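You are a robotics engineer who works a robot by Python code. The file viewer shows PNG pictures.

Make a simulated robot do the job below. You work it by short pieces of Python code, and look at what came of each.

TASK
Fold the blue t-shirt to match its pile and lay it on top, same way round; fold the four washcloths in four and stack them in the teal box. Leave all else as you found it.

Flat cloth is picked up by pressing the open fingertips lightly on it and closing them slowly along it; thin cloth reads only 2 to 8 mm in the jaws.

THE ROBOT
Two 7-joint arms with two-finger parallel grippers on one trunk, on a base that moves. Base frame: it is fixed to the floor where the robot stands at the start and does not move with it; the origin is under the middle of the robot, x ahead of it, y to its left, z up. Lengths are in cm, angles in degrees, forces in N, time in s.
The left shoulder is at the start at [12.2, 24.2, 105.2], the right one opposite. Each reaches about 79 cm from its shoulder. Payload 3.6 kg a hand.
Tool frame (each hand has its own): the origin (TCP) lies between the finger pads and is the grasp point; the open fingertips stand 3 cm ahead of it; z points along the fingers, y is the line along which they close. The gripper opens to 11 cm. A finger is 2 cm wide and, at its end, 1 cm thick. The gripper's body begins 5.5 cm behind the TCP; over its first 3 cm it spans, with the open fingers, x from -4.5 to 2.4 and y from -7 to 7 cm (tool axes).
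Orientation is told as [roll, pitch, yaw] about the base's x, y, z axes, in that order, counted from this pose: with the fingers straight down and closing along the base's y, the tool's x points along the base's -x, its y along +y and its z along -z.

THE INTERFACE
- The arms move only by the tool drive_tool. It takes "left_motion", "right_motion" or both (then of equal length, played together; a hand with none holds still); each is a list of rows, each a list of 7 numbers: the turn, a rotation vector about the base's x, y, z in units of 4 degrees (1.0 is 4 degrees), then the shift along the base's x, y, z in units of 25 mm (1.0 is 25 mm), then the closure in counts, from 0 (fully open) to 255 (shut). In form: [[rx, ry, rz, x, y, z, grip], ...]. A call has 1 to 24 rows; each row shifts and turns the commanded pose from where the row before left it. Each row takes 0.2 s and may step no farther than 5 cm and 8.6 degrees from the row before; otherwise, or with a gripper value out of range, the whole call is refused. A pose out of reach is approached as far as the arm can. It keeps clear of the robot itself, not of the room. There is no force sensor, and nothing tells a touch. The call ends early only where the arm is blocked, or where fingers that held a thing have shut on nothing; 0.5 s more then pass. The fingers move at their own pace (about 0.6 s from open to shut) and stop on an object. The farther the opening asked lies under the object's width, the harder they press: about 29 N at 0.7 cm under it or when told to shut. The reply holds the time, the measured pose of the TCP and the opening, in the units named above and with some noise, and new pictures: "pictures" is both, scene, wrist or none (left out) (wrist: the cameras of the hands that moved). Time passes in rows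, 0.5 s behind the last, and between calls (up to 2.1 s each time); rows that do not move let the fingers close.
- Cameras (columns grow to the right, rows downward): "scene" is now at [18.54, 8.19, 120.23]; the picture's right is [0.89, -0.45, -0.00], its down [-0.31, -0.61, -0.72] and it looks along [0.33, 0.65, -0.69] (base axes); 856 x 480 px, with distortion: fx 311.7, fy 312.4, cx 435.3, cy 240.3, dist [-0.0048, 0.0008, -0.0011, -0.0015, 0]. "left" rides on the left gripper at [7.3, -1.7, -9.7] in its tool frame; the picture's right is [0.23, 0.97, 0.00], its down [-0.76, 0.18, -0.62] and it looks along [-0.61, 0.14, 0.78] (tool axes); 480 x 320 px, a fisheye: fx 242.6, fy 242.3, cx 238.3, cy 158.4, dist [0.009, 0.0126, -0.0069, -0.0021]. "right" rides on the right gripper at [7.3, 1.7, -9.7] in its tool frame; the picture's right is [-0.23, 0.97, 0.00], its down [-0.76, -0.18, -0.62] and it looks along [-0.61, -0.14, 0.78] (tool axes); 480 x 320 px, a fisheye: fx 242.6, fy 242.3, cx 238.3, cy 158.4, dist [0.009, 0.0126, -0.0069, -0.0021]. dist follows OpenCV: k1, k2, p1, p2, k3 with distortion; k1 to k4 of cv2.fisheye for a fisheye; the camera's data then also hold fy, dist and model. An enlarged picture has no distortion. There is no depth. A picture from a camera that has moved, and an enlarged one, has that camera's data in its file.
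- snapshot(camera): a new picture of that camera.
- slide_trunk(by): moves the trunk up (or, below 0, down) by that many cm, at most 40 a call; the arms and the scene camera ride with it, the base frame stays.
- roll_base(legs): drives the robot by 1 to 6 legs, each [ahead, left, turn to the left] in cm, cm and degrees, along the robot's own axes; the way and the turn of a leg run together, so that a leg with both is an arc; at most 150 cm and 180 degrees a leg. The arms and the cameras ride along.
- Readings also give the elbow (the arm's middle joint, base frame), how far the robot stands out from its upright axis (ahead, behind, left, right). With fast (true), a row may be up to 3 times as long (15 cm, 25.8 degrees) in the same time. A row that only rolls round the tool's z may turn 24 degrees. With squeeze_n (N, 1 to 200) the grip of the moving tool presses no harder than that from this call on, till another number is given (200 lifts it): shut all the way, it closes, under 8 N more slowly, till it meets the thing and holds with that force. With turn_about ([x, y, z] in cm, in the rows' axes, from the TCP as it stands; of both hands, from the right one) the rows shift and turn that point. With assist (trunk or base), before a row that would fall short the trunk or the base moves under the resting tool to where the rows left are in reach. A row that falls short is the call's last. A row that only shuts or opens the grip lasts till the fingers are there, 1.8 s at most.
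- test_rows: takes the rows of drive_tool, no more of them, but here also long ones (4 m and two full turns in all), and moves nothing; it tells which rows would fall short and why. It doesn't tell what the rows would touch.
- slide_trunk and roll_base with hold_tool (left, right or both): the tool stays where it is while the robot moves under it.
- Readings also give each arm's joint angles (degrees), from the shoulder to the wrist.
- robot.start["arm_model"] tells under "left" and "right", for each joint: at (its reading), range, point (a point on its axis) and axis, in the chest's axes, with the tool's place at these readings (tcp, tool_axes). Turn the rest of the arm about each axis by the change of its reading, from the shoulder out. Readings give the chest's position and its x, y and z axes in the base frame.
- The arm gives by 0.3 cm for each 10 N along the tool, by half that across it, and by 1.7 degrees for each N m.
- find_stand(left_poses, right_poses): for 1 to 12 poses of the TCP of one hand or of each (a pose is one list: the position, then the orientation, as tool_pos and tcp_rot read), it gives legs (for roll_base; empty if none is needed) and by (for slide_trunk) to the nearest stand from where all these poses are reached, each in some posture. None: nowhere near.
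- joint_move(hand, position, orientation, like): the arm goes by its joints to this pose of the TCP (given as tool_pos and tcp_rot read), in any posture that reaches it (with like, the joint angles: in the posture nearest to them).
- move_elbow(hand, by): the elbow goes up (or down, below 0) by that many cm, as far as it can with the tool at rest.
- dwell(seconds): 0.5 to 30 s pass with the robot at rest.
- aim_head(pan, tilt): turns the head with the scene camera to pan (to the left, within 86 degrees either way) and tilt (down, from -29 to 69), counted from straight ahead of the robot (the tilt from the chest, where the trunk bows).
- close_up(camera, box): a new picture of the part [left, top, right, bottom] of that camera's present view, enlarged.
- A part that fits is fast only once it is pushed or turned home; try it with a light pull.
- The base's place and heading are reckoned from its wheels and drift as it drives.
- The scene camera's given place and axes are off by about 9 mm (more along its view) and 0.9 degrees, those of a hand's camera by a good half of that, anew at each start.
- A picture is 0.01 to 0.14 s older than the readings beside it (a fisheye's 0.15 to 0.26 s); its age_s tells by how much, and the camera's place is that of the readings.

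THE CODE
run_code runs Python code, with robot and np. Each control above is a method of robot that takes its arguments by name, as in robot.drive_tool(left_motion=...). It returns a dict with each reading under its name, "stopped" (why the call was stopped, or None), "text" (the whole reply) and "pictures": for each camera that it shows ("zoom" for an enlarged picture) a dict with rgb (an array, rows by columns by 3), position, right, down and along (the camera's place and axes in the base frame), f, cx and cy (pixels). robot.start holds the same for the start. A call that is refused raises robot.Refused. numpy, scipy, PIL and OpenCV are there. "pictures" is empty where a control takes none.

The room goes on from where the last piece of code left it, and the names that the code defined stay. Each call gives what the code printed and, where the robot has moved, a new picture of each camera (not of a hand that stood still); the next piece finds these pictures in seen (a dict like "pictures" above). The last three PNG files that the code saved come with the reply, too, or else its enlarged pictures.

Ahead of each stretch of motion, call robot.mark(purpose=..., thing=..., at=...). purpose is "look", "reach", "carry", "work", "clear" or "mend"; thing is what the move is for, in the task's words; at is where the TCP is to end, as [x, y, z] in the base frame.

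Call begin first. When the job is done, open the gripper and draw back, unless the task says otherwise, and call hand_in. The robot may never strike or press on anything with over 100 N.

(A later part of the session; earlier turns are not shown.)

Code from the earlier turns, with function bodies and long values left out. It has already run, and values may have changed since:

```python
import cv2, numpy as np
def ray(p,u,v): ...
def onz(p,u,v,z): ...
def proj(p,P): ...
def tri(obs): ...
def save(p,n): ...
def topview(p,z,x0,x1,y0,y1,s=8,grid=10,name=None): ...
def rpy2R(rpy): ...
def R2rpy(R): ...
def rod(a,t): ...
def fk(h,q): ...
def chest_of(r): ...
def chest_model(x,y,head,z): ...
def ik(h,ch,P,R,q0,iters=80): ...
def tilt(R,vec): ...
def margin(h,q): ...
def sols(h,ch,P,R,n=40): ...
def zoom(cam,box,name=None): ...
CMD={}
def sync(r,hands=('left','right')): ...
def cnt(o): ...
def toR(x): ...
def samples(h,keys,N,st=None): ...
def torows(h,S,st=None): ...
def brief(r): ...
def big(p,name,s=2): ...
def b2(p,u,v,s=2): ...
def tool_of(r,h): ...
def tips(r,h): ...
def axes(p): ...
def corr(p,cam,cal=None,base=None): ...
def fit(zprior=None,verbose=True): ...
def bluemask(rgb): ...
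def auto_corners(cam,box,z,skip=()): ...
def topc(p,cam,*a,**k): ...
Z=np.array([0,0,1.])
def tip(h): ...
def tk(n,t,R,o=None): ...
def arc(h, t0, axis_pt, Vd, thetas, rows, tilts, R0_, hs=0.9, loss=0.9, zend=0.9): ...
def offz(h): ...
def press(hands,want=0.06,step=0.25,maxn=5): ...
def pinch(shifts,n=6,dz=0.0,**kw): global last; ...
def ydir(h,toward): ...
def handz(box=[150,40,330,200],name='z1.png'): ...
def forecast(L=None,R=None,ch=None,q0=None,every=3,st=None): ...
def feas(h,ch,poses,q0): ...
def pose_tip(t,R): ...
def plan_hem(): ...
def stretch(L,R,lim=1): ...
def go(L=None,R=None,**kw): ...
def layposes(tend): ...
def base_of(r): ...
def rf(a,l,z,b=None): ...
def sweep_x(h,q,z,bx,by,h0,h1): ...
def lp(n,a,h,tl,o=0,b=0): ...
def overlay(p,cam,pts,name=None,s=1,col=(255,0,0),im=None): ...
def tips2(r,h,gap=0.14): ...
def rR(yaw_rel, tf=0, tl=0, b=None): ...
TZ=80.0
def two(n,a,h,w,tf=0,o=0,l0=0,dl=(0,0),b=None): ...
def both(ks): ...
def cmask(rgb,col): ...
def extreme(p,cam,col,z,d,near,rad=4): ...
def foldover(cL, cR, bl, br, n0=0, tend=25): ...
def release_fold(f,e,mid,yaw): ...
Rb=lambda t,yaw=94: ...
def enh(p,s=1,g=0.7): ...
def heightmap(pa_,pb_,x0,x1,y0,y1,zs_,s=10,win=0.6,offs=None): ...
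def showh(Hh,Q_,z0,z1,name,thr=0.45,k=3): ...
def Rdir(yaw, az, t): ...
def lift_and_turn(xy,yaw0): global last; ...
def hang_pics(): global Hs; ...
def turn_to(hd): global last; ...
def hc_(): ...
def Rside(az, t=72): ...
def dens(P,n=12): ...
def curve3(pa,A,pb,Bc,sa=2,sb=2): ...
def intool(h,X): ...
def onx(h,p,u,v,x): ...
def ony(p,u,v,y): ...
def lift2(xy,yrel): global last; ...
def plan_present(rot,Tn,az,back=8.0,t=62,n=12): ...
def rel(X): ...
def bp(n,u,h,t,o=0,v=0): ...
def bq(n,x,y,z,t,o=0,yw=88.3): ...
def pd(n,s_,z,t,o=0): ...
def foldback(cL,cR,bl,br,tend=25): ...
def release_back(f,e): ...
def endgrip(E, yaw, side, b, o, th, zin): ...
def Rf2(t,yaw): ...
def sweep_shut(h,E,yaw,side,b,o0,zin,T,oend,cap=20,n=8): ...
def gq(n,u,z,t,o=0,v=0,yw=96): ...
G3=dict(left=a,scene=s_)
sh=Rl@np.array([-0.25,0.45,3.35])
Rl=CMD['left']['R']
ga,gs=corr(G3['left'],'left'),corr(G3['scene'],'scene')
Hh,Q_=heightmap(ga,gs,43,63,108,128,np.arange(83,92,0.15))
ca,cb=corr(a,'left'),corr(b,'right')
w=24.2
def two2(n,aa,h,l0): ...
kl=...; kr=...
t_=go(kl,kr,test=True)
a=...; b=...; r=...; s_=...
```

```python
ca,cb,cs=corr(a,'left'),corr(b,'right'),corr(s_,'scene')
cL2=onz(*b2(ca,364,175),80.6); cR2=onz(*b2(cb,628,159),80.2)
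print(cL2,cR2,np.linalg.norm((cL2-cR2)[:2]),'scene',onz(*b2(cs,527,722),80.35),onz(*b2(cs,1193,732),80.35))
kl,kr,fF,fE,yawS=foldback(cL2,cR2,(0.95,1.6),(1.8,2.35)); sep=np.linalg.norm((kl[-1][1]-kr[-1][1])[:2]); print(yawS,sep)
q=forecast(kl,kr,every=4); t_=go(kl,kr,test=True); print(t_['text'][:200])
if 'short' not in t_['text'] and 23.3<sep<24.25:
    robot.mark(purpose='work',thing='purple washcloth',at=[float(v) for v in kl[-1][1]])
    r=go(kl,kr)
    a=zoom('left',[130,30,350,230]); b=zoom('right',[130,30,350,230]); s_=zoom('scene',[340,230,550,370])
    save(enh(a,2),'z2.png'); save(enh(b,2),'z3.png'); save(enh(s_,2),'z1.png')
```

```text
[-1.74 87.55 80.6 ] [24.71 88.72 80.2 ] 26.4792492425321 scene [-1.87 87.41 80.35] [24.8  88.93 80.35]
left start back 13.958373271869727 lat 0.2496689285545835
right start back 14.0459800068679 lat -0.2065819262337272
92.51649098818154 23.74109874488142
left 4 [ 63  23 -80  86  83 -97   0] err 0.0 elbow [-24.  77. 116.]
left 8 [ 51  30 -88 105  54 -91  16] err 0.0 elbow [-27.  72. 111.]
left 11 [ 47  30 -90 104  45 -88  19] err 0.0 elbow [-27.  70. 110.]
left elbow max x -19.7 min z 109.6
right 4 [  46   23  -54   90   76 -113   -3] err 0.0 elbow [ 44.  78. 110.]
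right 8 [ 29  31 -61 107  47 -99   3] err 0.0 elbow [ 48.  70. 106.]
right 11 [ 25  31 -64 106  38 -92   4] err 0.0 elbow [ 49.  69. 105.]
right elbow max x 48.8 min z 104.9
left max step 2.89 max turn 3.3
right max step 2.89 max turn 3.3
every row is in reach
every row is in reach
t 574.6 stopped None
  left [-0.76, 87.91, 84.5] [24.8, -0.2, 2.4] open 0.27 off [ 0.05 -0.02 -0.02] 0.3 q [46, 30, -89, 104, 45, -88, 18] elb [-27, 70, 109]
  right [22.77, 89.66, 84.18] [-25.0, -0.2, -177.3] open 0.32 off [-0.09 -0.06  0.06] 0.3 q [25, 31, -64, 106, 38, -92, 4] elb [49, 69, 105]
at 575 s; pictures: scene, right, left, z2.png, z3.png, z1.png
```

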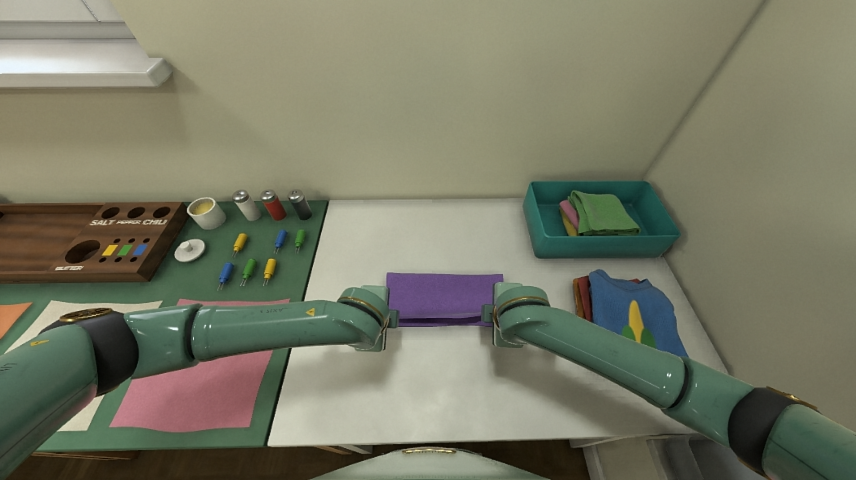

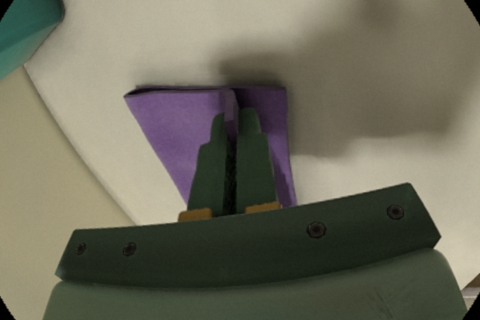

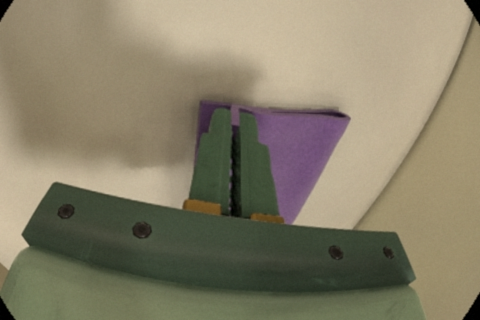

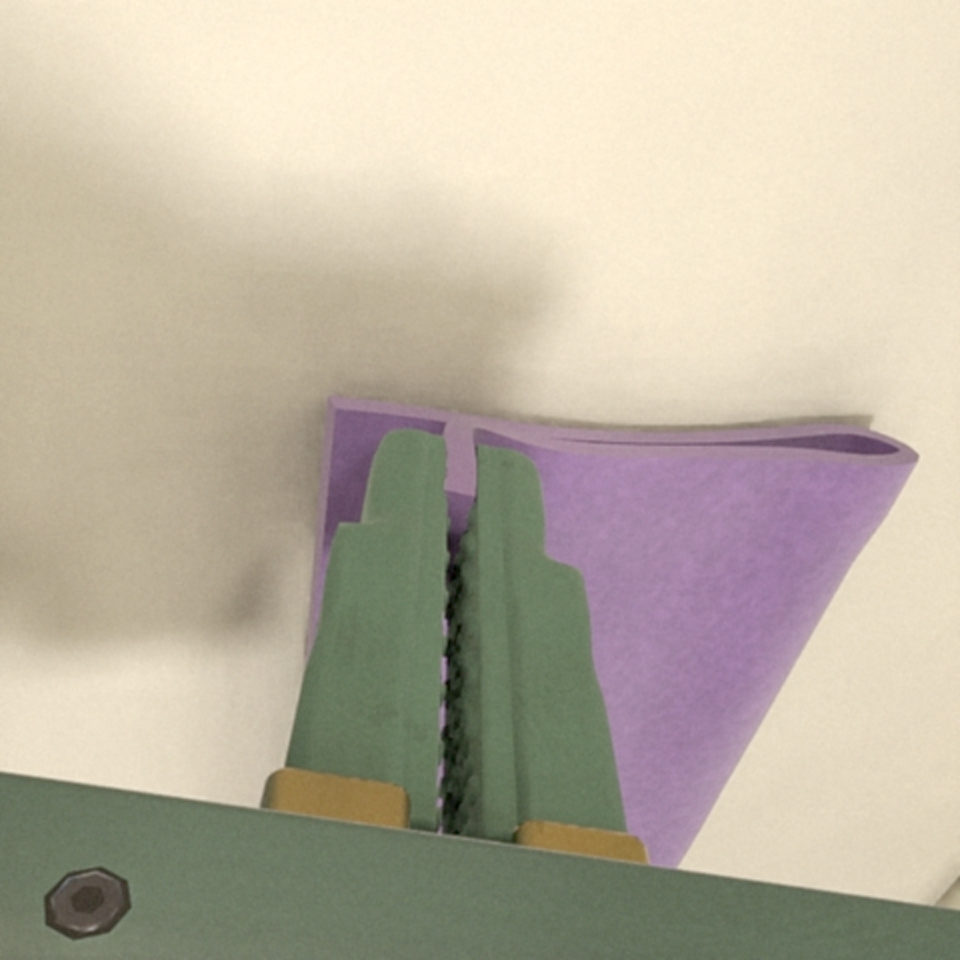

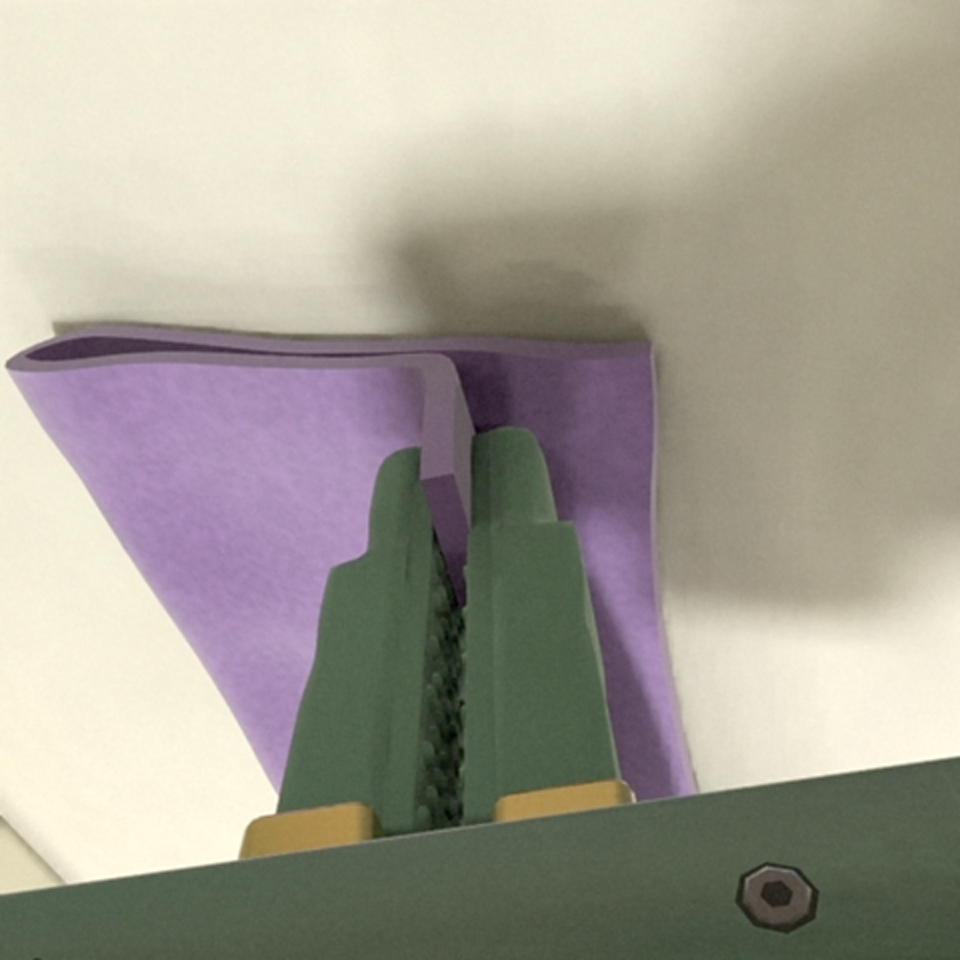

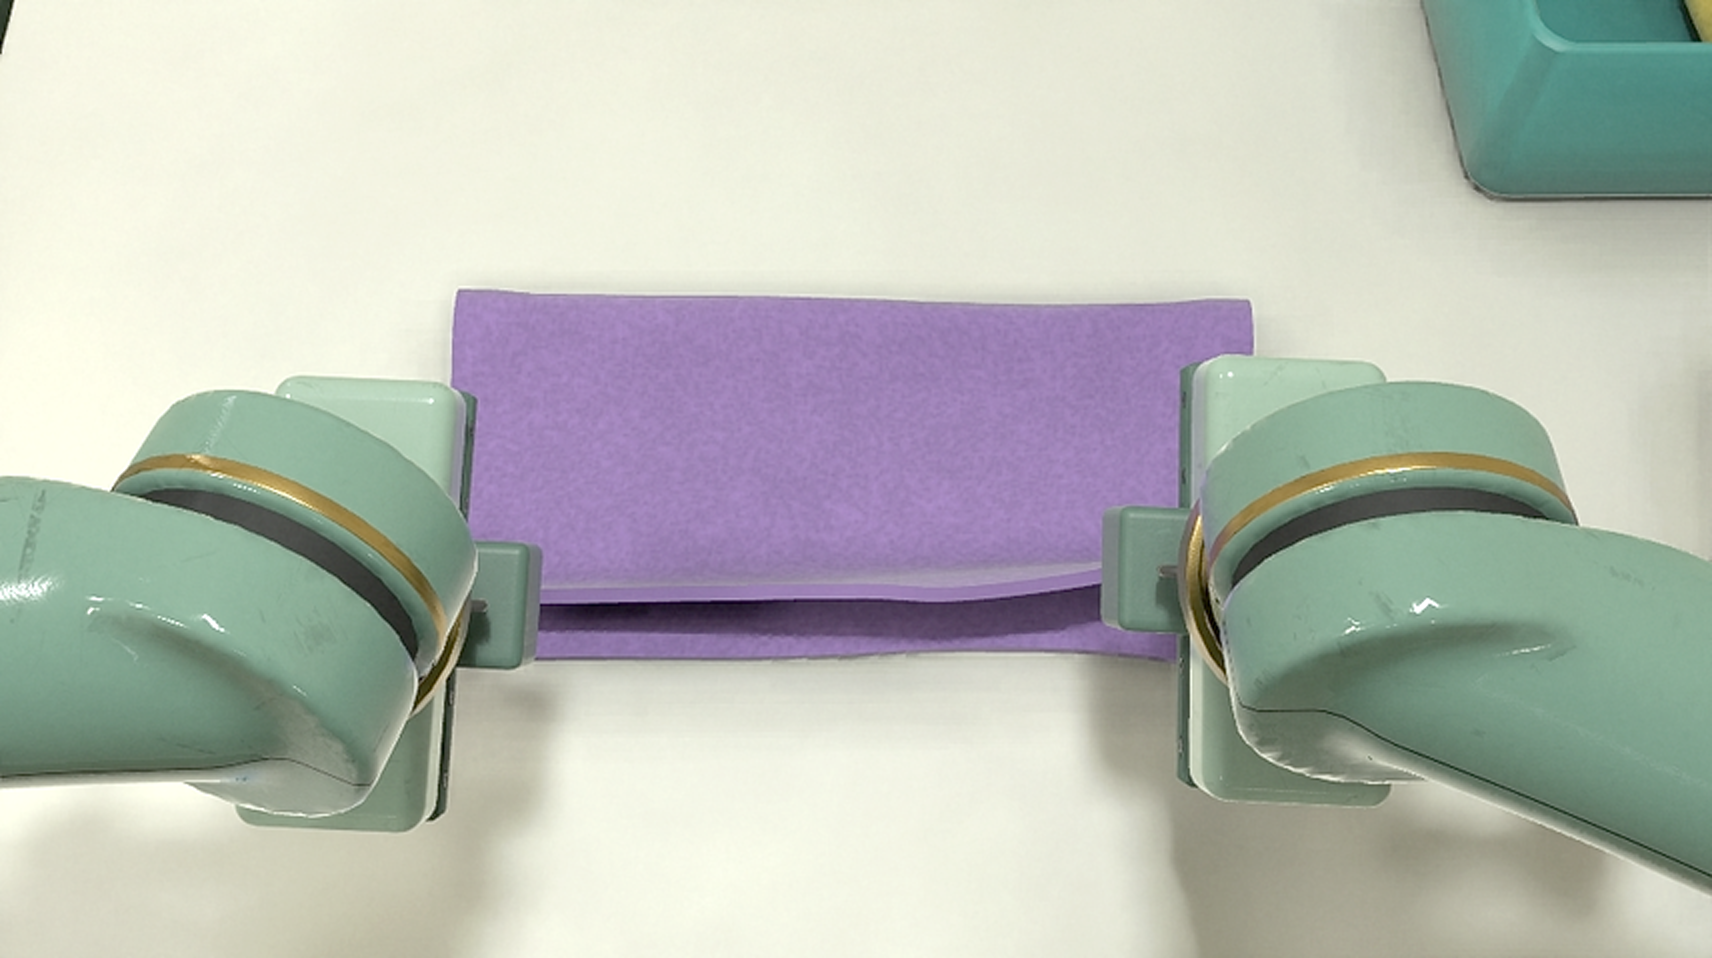

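```python
tl_,tr_=tip('left'),tip('right'); RL1,RR1=CMD['left']['R'],CMD['right']['R']; f,e=fF,fE; fw=-fF
kl=[tk(2,tl_+0.3*f+0.3*Z,RL1,2.2),tk(5,tl_+1.0*f+3.0*e+1.0*Z,tilt(RL1,e*8),2.8),tk(8,tl_-0.5*f+6*e+7*Z,rR(-75),4.0),tk(17,rf(38,28,99),rR(-30),6.0)]
eR=cR2+5.5*fw; eR[2]=TZ; Rp=tilt(rpy2R([0,0,yawS]),fw*10)
kr=[tk(2,tr_+0.3*f+0.3*Z,RR1,2.2),tk(5,tr_+1.1*f-3.7*e+1.1*Z,tilt(RR1,e*8),2.8),tk(8,tr_-0.5*f-4.2*e+6*Z,rR(72),4.0),tk(17,eR+1.0*fE+6.0*Z,Rp,5.4)]
q=forecast(kl,kr,every=4); t_=go(kl,kr,test=True); print(t_['text'][:200])
if 'short' not in t_['text']:
    robot.mark(purpose='reach',thing='purple washcloth',at=[float(v) for v in kr[-1][1]])
    r=go(kl,kr)
    b=zoom('right',[100,10,380,230]); s_=zoom('scene',[340,230,550,370])
    save(enh(b,2),'z3.png'); save(enh(s_,2),'z1.png')
```

```text
left 4 [ 48  33 -88 106  52 -89  16] err 0.0 elbow [-28.  70. 111.]
left 8 [  59   36  -81  101   91 -101   20] err 0.0 elbow [-30.  73. 115.]
left 12 [  64   50  -79  113  101 -104   43] err 0.0 elbow [-36.  70. 120.]
left 16 [  67   62  -78  120  107 -105   57] err 0.0 elbow [-40.  66. 123.]
left 17 [  68   62  -78  120  107 -105   60] err 0.0 elbow [-40.  65. 124.]
left elbow max x -26.7 min z 109.4
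right 4 [ 26  35 -61 109  46 -94   2] err 0.0 elbow [ 51.  69. 106.]
right 8 [  36   33  -53  102   85 -119   19] err 0.0 elbow [ 50.  74. 108.]
right 12 [  36   30  -49   96   86 -115   48] err 0.0 elbow [ 48.  74. 108.]
right 16 [  34   27  -46   93   82 -110   75] err 0.0 elbow [ 47.  73. 107.]
right 17 [  34   27  -46   93   82 -109   79] err 0.0 elbow [ 47.  73. 107.]
right elbow max x 51.6 min z 104.8
left max step 2.44 max turn 7.3
right max step 2.19 max turn 8.2
every row is in reach
every row is in reach
t 579.1 stopped None
  left [-18.94, 85.26, 101.96] [0.0, -0.1, 64.5] open 5.85 off [-0.16  0.02 -0.04] 0.1 q [68, 63, -78, 120, 107, -104, 59] elb [-40, 65, 124]
  right [23.99, 94.21, 88.94] [9.8, 0.0, 92.4] open 5.44 off [-0.    0.02 -0.01] 0.2 q [34, 27, -46, 94, 82, -109, 80] elb [47, 73, 107]
at 579 s; pictures: scene, right, left, z3.png, z1.png
```

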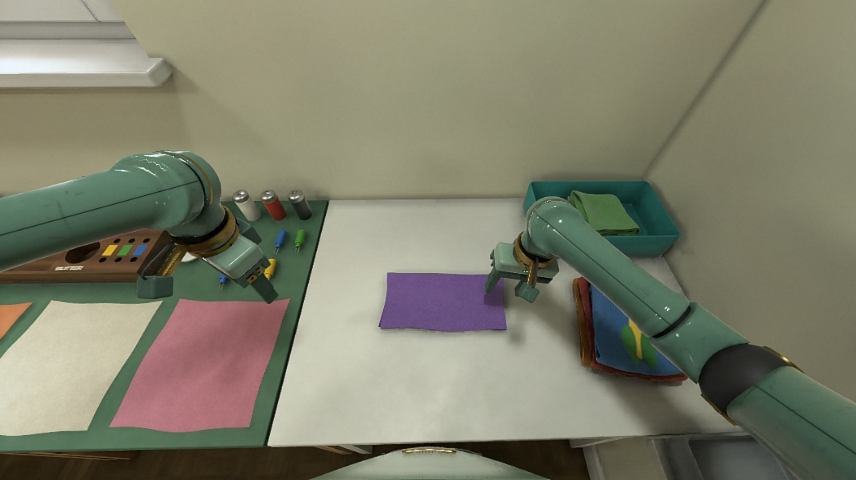

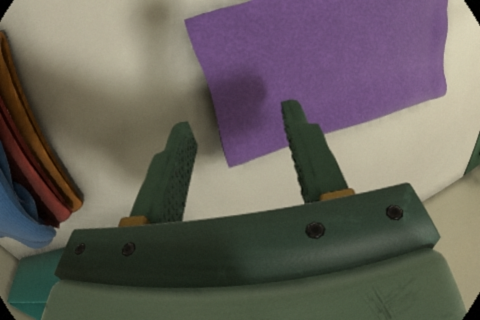

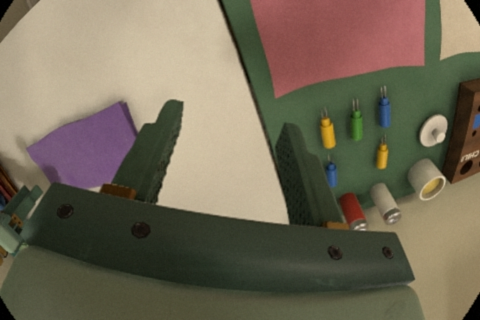

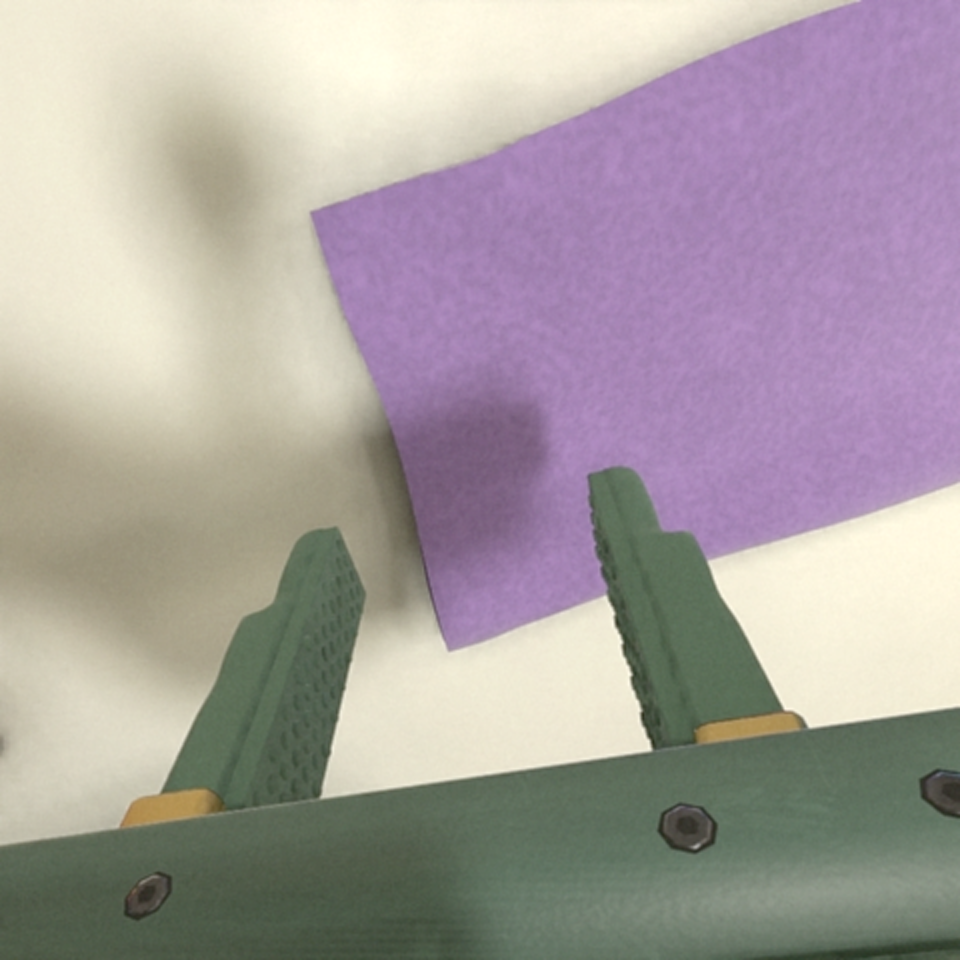

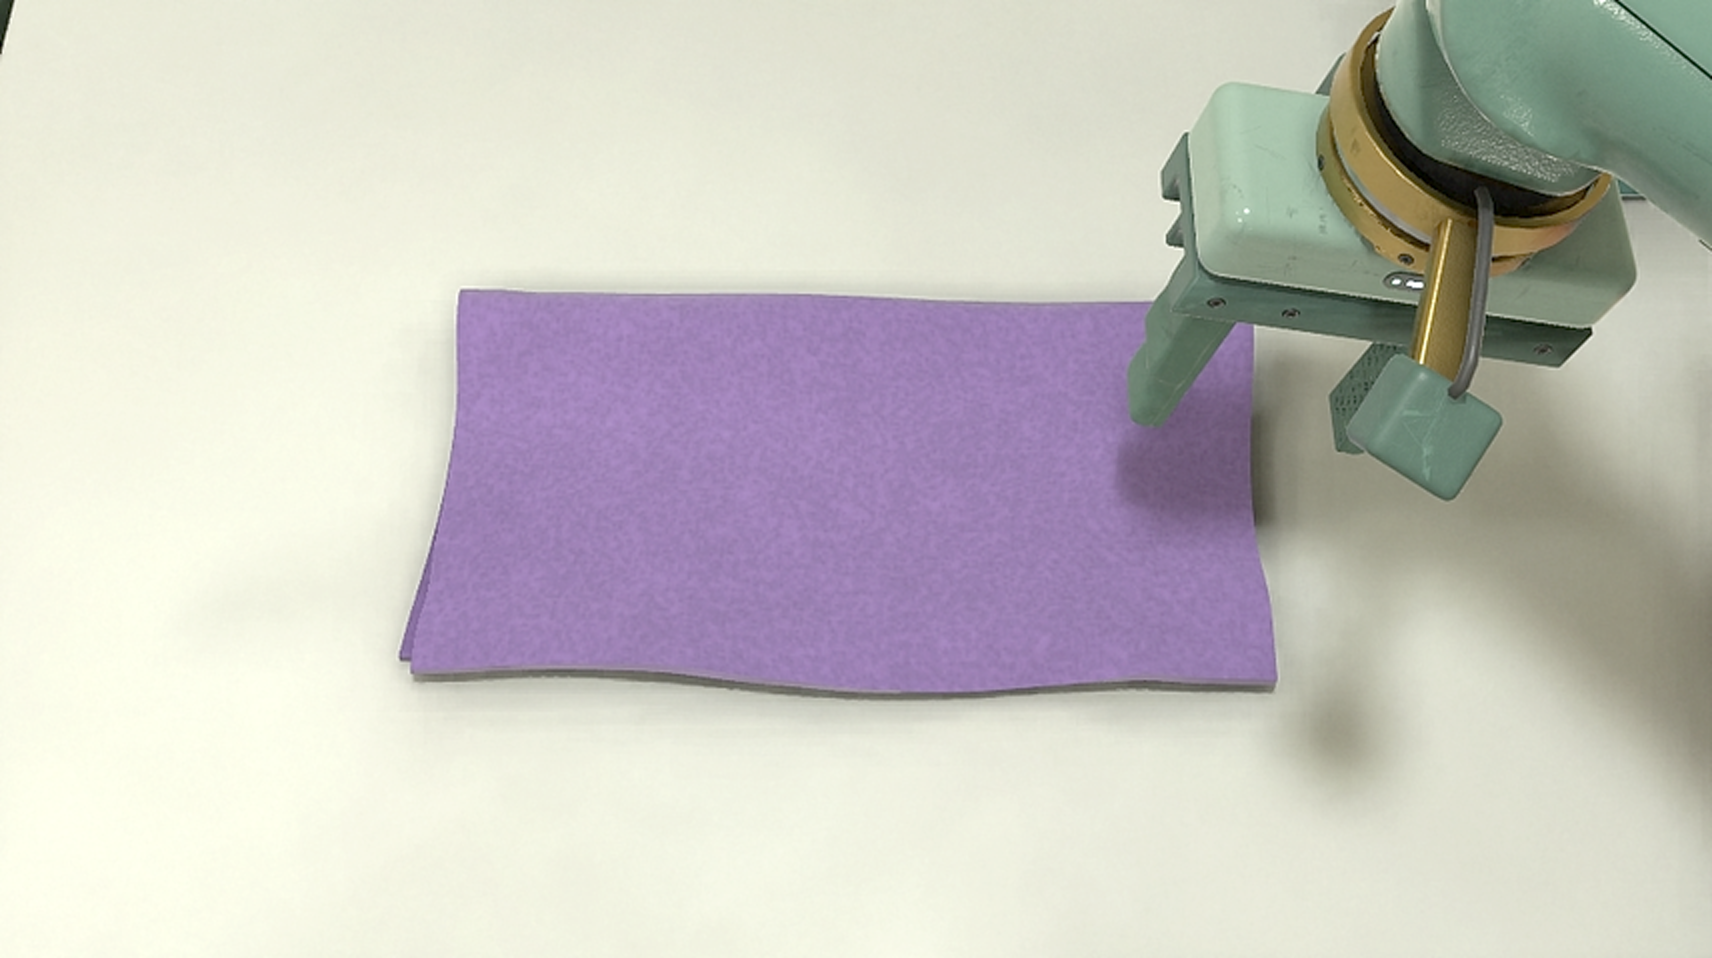

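```python
cb,cs=corr(b,'right'),corr(s_,'scene')
for nm,uv,z in (('near R',(311,212),80.5),('far R',(449,651),80.9),('edge 1',(378,385),80.6),('edge 2',(395,440),80.6),('edge 3',(412,510),80.8)):
    print(nm,np.round(onz(*b2(cb,*uv),z),2))
for nm,uv,z in (('near R',(1276,682),80.6),('near L top',(412,672),80.6),('near L bot',(400,658),80.3),('far L',(459,291),81.2),('mid L',(440,505),80.7),('mid R',(1253,520),80.7)):
    print('scene',nm,np.round(onz(*b2(cs,*uv),z),2))
r=robot.slide_trunk(by=-10,hold_tool='right'); last=r; sync(r); brief(r); print(r['chest position'])
```

```text
near R [25.14 87.88 80.5 ]
far R [ 25.07 101.78  80.9 ]
edge 1 [24.79 92.05 80.6 ]
edge 2 [24.77 93.68 80.6 ]
edge 3 [24.88 95.9  80.8 ]
scene near R [25.36 88.42 80.6 ]
scene near L top [-1.33 86.8  80.6 ]
scene near L bot [-1.85 87.33 80.3 ]
scene far L [ -2.02 100.18  81.2 ]
scene mid L [-1.41 92.39 80.7 ]
scene mid R [24.96 93.79 80.7 ]
t 581.1 stopped None
  left [-18.85, 85.3, 92.0] [-0.1, -0.1, 64.4] open 5.85 off [0. 0. 0.] 0.0 q [68, 65, -75, 126, 106, -105, 62] elb [-41, 66, 113]
  right [23.96, 94.17, 89.06] [9.7, -0.2, 92.4] open 5.44 off [0. 0. 0.] 0.0 q [46, 34, -48, 111, 102, -125, 102] elb [50, 78, 100]
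[11.77, 54.54, 120.56]
at 581 s; pictures: scene, left
```

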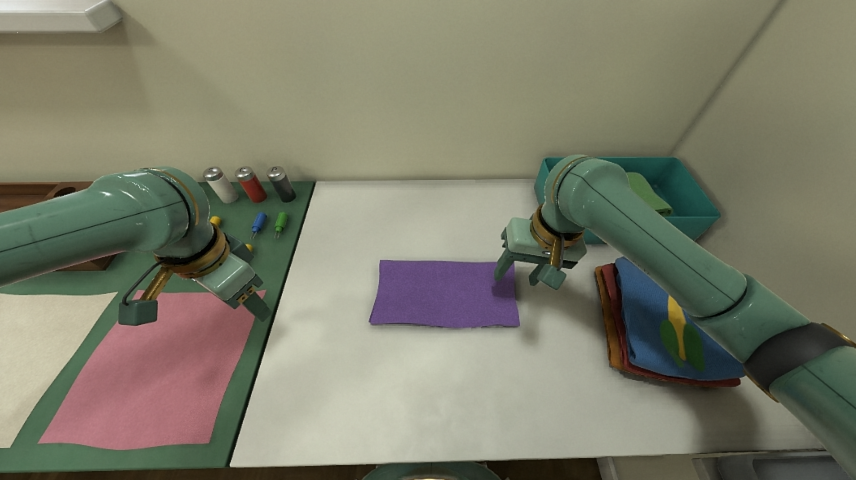

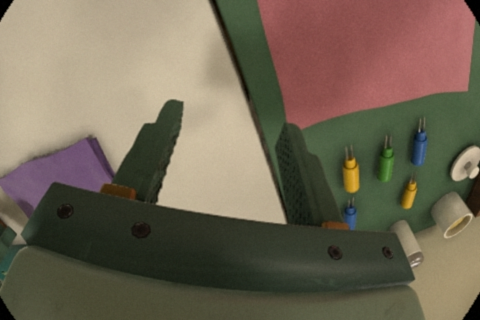

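```python
r=robot.move_elbow(hand='right',by=9); last=r; brief(r)
EG=[24.8,93.9,0]
tG,RG,uG=endgrip(EG,91.5,1,4.3,5.1,8,80.5); print(tG,uG)
kr=[tk(4,tG+1.0*Z,RG,5.1),tk(6,tG,RG,5.1)]
q=forecast(None,kr,every=6)
robot.mark(purpose='reach',thing='purple washcloth',at=[float(v) for v in tG-3*RG[:,2]])
if last['right_elbow'][2]>105:
    r=go(None,kr); press(['right'],want=0.06,step=0.2,maxn=3); print(tip('right'),offz('right'))
    b=zoom('right',[130,30,350,200]); save(enh(b,2),'z3.png')
```

```text
t 582.5 stopped None
  left [-18.79, 85.31, 91.94] [-0.1, -0.1, 64.4] open 5.85 off [ 0.06  0.01 -0.06] 0.0 q [68, 65, -76, 125, 106, -105, 62] elb [-41, 66, 113]
  right [24.01, 94.18, 88.99] [10.0, -0.1, 92.3] open 5.44 off [ 0.05  0.01 -0.07] 0.3 q [70, 44, -79, 111, 101, -95, 96] elb [53, 82, 110]
[23.03 93.85 80.15] [ 0.99  0.03 -0.14]
right 6 [ 64  40 -81 105  92 -91  94] err 0.0 elbow [ 52.  81. 106.]
right elbow max x 53.1 min z 106.5
t 584.0 stopped None
  left [-18.84, 85.23, 91.92] [-0.1, -0.1, 64.4] open 5.85 off [ 0.01 -0.07 -0.08] 0.0 q [68, 65, -76, 125, 106, -105, 62] elb [-41, 66, 113]
  right [23.44, 93.87, 83.12] [8.2, 0.1, 91.5] open 5.13 off [-0.    0.01  0.  ] 0.2 q [64, 40, -81, 105, 92, -91, 94] elb [52, 81, 106]
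press {'right': (np.float64(82.92), np.float64(0.18))}
[23.03 93.85 79.95] 0.18408720122344846
at 585 s; pictures: scene, right, z3.png
```

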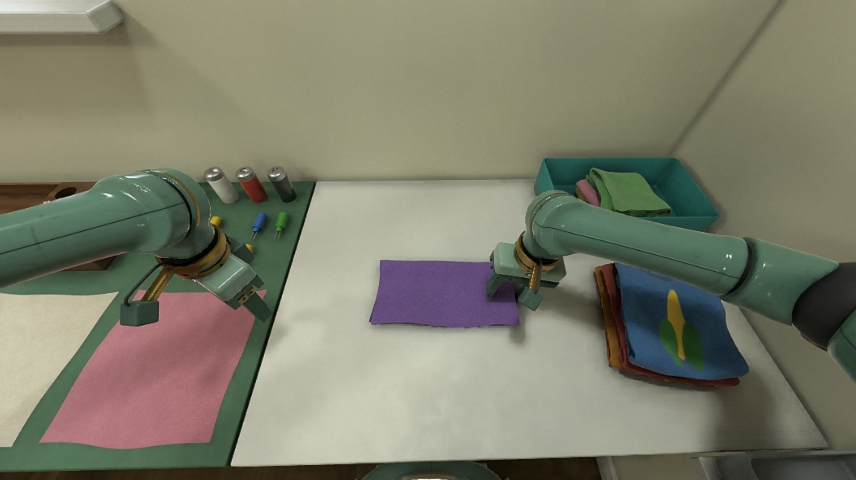

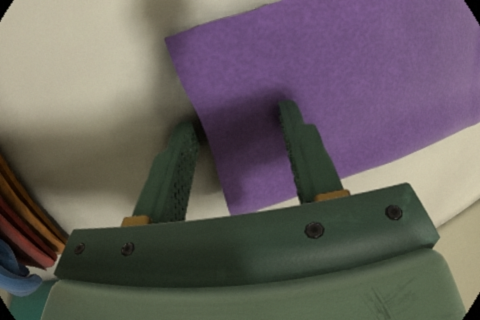

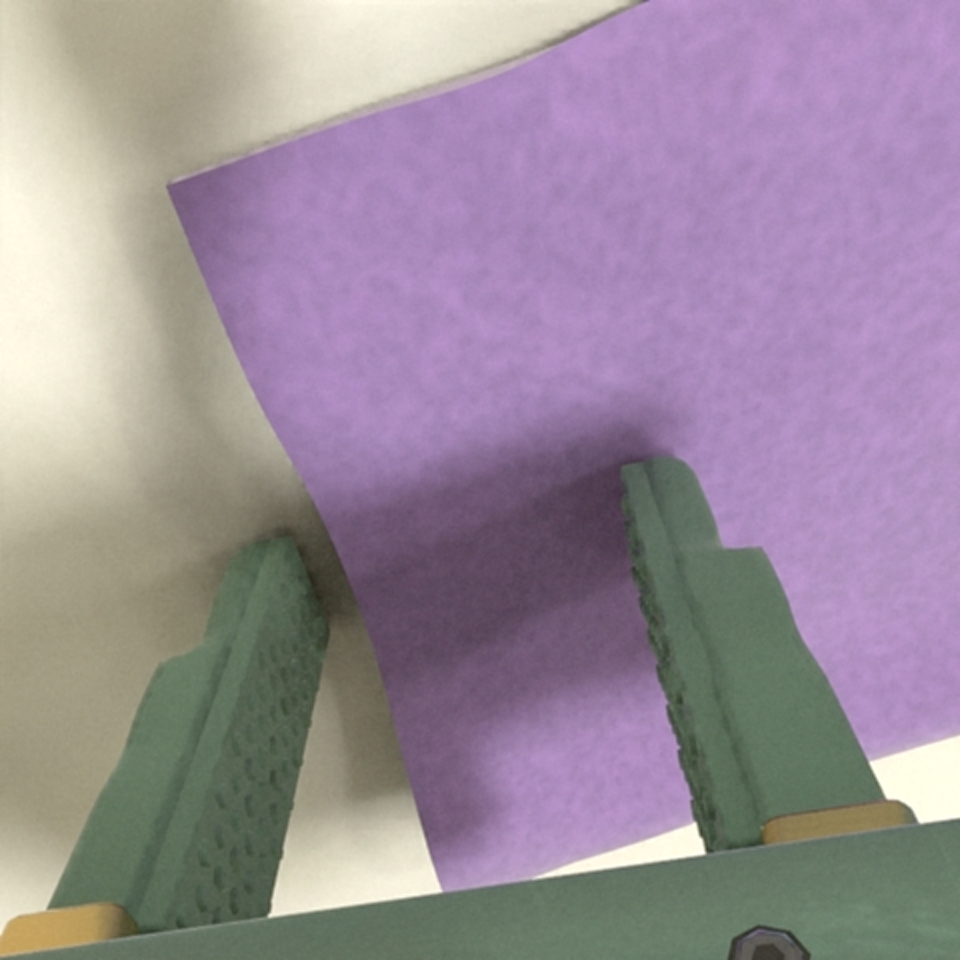

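```python
r=sweep_shut('right',EG,91.5,1,4.3,5.1,80.35,0.75,0.7,cap=14,n=7)
b=zoom('right',[130,30,350,200]); save(enh(b,2),'z2.png')
print(tip('right'))
if 0.45<r['right_opening']<1.3:
    t0=tip('right')
    kr=[tk(3,[t0[0]-1.4,93.75,83.8],Rf2(10,91.5),0),tk(6,[t0[0]-4.9,93.55,87.9],Rf2(0,92),0),tk(9,[11.4,93.3,89.2],Rf2(-13,92),0)]
    robot.mark(purpose='work',thing='purple washcloth',at=[2.3,93,84.9])
    r=go(None,kr)
    b=zoom('right',[130,0,420,230]); save(enh(b,2),'z3.png')
    s_=zoom('scene',[340,210,540,350]); save(enh(s_,2),'z1.png')
```

```text
!! t: 586.4
left_tool_pos: [-18.83, 85.25, 91.91]
left_tcp_rot: [-0.1, -0.1, 64.4]
left_opening: 5.85
left_joint angles: [68.1, 65.1, -75.5, 125.4, 106.2, -105.0, 62.1]
left_elbow: [-40.6, 66.31, 113.41]
right_tool_pos: [21.59, 93.84, 83.16]
right_tcp_rot: [14.5, 0.3, 91.4]
right_opening: 1.1
right_joint angles: [61.4, 40.0, -78.7, 104.6, 91.3, -84.9, 89.7]
right_elbow: [51.8, 80.9, 105.7]
right joints allow a turn about the tool's z of: [80.0, -260.0]
trunk travel left (down, up): [-32.0, 44.3]
robot x, y, heading: [12.12, 49.55, 94.5]
stands out: [49.0, 33.0, 58.0, 49.0]
chest position: [11.78, 54.52, 120.63]
chest axes: [[-0.0799, 0.9882, -0.1306], [-0.9967, -0.0806, 0.0], [-0.0106, 0.1301, 0.9914]]
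head pan, tilt: [0.0, 52.1]
stopped in row 7 (right hand): the held thing left the tool; the commanded pose is now the measured one
t 586.4 stopped stopped in row 7 (right hand): the held thing left the tool; the commanded pose is now the measured one
  left [-18.83, 85.25, 91.91] [-0.1, -0.1, 64.4] open 5.85 off [ 0.02 -0.05 -0.09] 0.0 q [68, 65, -76, 125, 106, -105, 62] elb [-41, 66, 113]
  right [21.59, 93.84, 83.16] [14.5, 0.3, 91.4] open 1.1 off [ 0.02  0.02 -0.02] 0.6 q [61, 40, -79, 105, 91, -85, 90] elb [52, 81, 106]
[20.84 93.81 80.26]
t 588.6 stopped None
  left [-18.84, 85.27, 91.9] [-0.1, -0.1, 64.4] open 5.85 off [ 0.01 -0.03 -0.1 ] 0.0 q [68, 65, -76, 125, 106, -105, 62] elb [-41, 66, 113]
  right [10.75, 93.34, 92.17] [-13.1, -0.1, 92.1] open 0.68 off [0.02 0.06 0.05] 0.2 q [88, 8, -96, 91, 119, -117, 125] elb [35, 89, 115]
at 589 s; pictures: scene, right, z2.png, z3.png, z1.png
```

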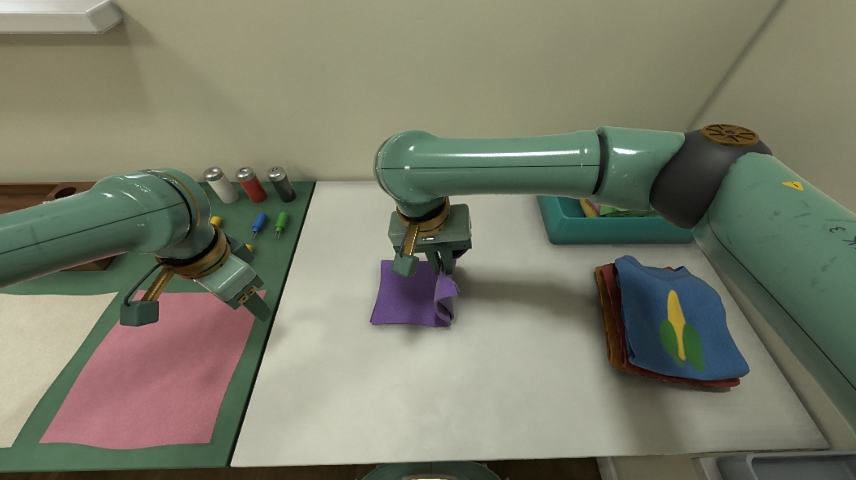

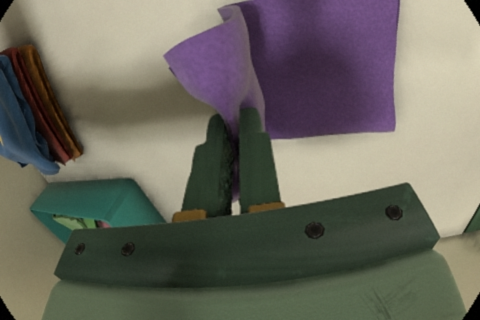

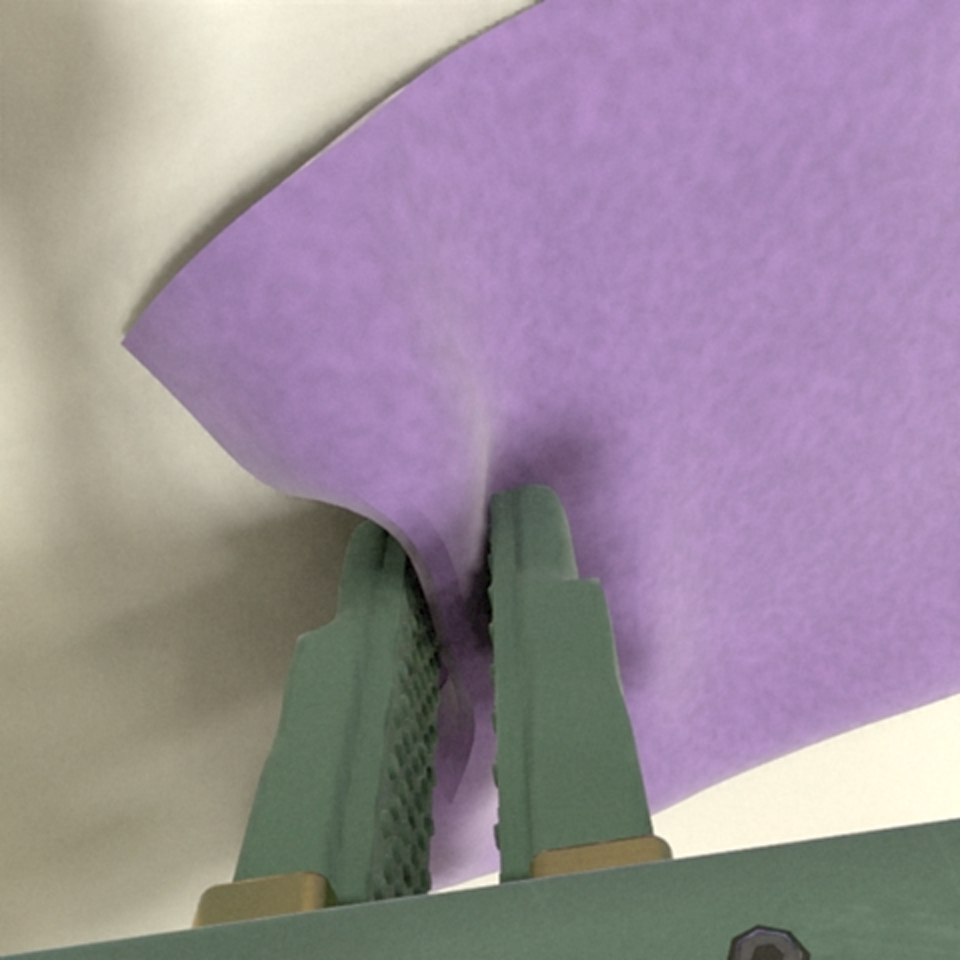

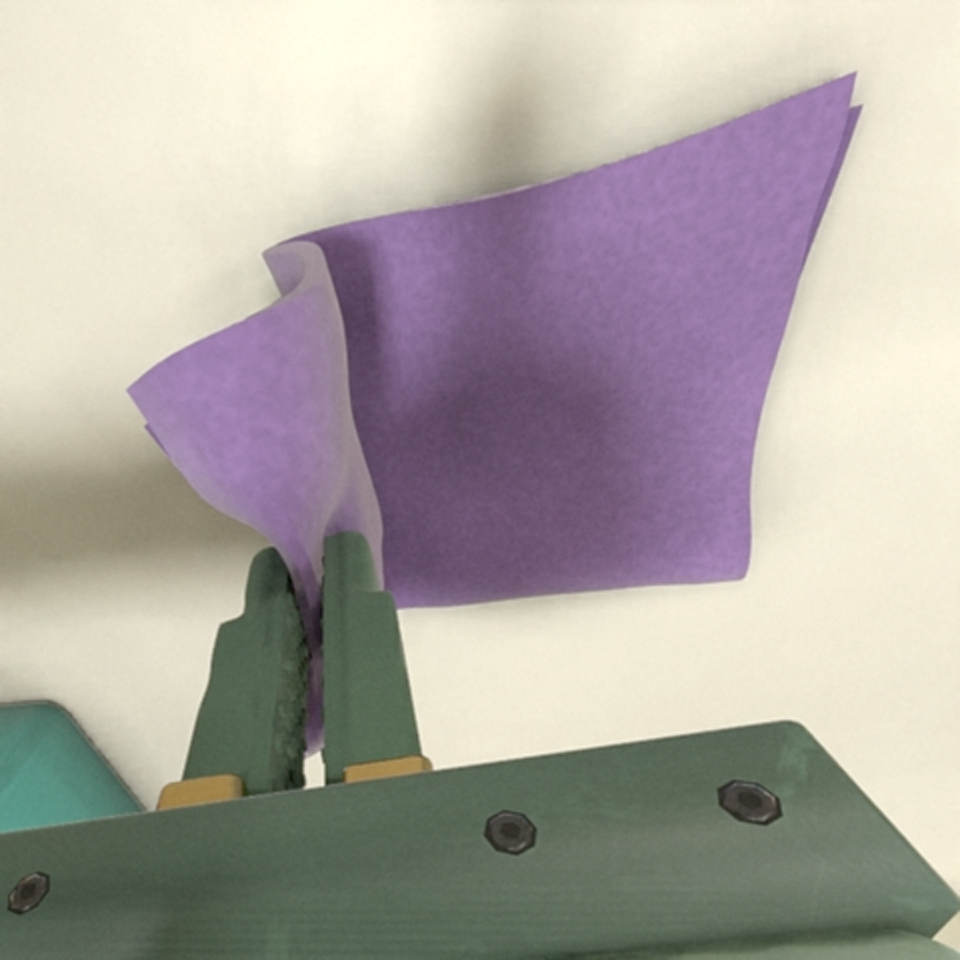

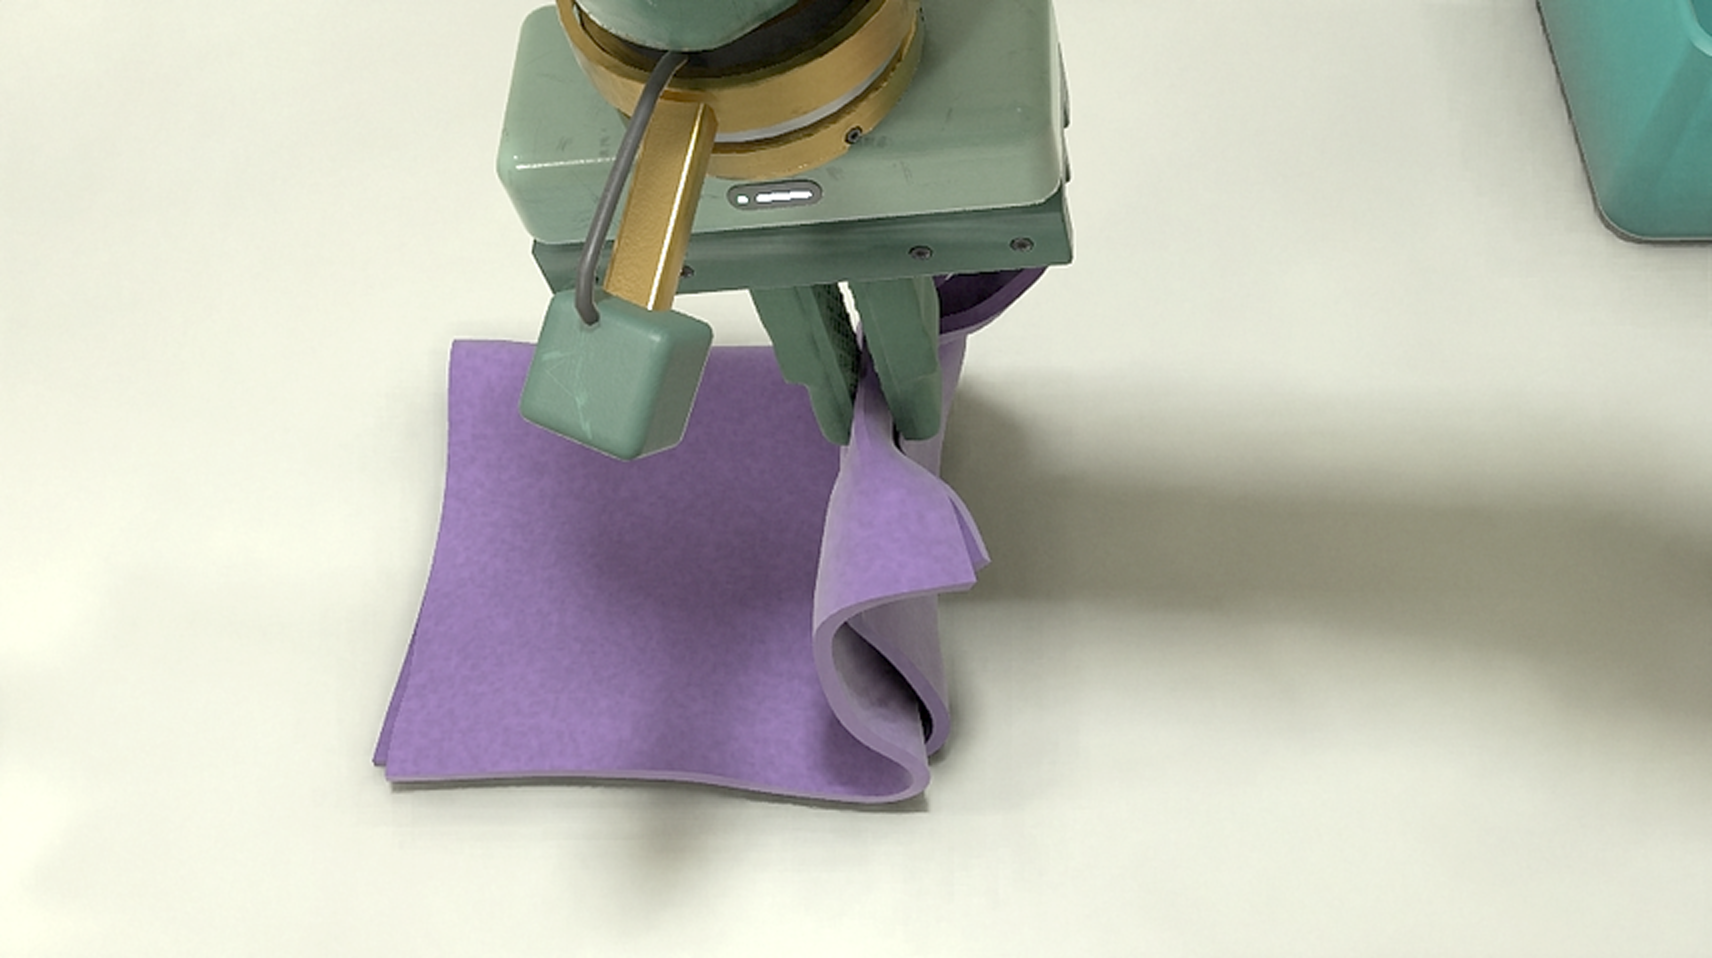

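```python
cb=corr(b,'right'); P={}
for nm,uv,z in (('near L top',(856,71),80.5),('near L bot',(863,105),80.2),('far L',(747,577),80.9),('mid L',(785,330),80.6),('mid L2',(762,410),80.7)):
    P[nm]=onz(*b2(cb,*uv),z); print(nm,np.round(P[nm],2))
xe=np.interp(92.8,[P['mid L'][1],P['mid L2'][1]],[P['mid L'][0],P['mid L2'][0]]); xf=xe+4.35; yf=P['near L top'][1]+6.1; print(xf,yf)
kr=[tk(3,[xf+4.6,yf+0.3,87.1],Rf2(-16,92.5),0),tk(6,[xf+1.4,yf+0.1,84.2],Rf2(-18,93),0),tk(9,[xf,yf,82.0],Rf2(-18,93),0),tk(13,[xf-2.8,yf-0.15,82.3],Rf2(-6,93),5.2)]
kr[2]=tk(9,[xf,yf,82.0],Rf2(-18,93),0); kr.insert(3,tk(10,[xf-0.05,yf,82.0],Rf2(-17.5,93),0)); kr[-1]=tk(14,[xf-2.8,yf-0.15,82.3],Rf2(-6,93),5.2)
q=forecast(None,kr,every=5); t_=go(None,kr,test=True); print(t_['text'][:300])
if 'short' not in t_['text'] and 1.8<xf<3.8 and 92<yf<93.6:
    r=go(None,kr)
    b=zoom('right',[50,0,350,230]); save(enh(b,2),'z3.png')
    s_=zoom('scene',[320,210,500,340]); save(enh(s_,2),'z1.png')
```

```text
near L top [-0.66 86.54 80.5 ]
near L bot [-1.11 87.2  80.2 ]
far L [ -1.63 100.07  80.9 ]
mid L [-0.69 91.79 80.6 ]
mid L2 [-0.66 93.97 80.7 ]
3.673503715039995 92.64491981831087
right 5 [  83   -6  -99   73  116 -118  123] err 0.0 elbow [ 27.  87. 112.]
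right 10 [  79  -12 -100   63  111 -115  118] err 0.0 elbow [ 24.  86. 110.]
right 14 [  77   -8  -94   69  104 -106  114] err 0.0 elbow [ 26.  86. 109.]
right elbow max x 33.9 min z 109.5
right max step 1.63 max turn 3.4
every row is in reach
every row is in reach
t 592.0 stopped None
  left [-18.85, 85.26, 91.89] [-0.1, -0.1, 64.4] open 5.85 off [ 0.   -0.04 -0.11] 0.0 q [68, 65, -76, 125, 106, -105, 62] elb [-41, 66, 113]
  right [0.53, 92.46, 85.27] [-5.9, -0.2, 93.0] open 5.2 off [-0.03 -0.02 -0.01] 0.2 q [77, -8, -94, 69, 104, -106, 114] elb [26, 86, 109]
at 592 s; pictures: scene, right, z3.png, z1.png
```

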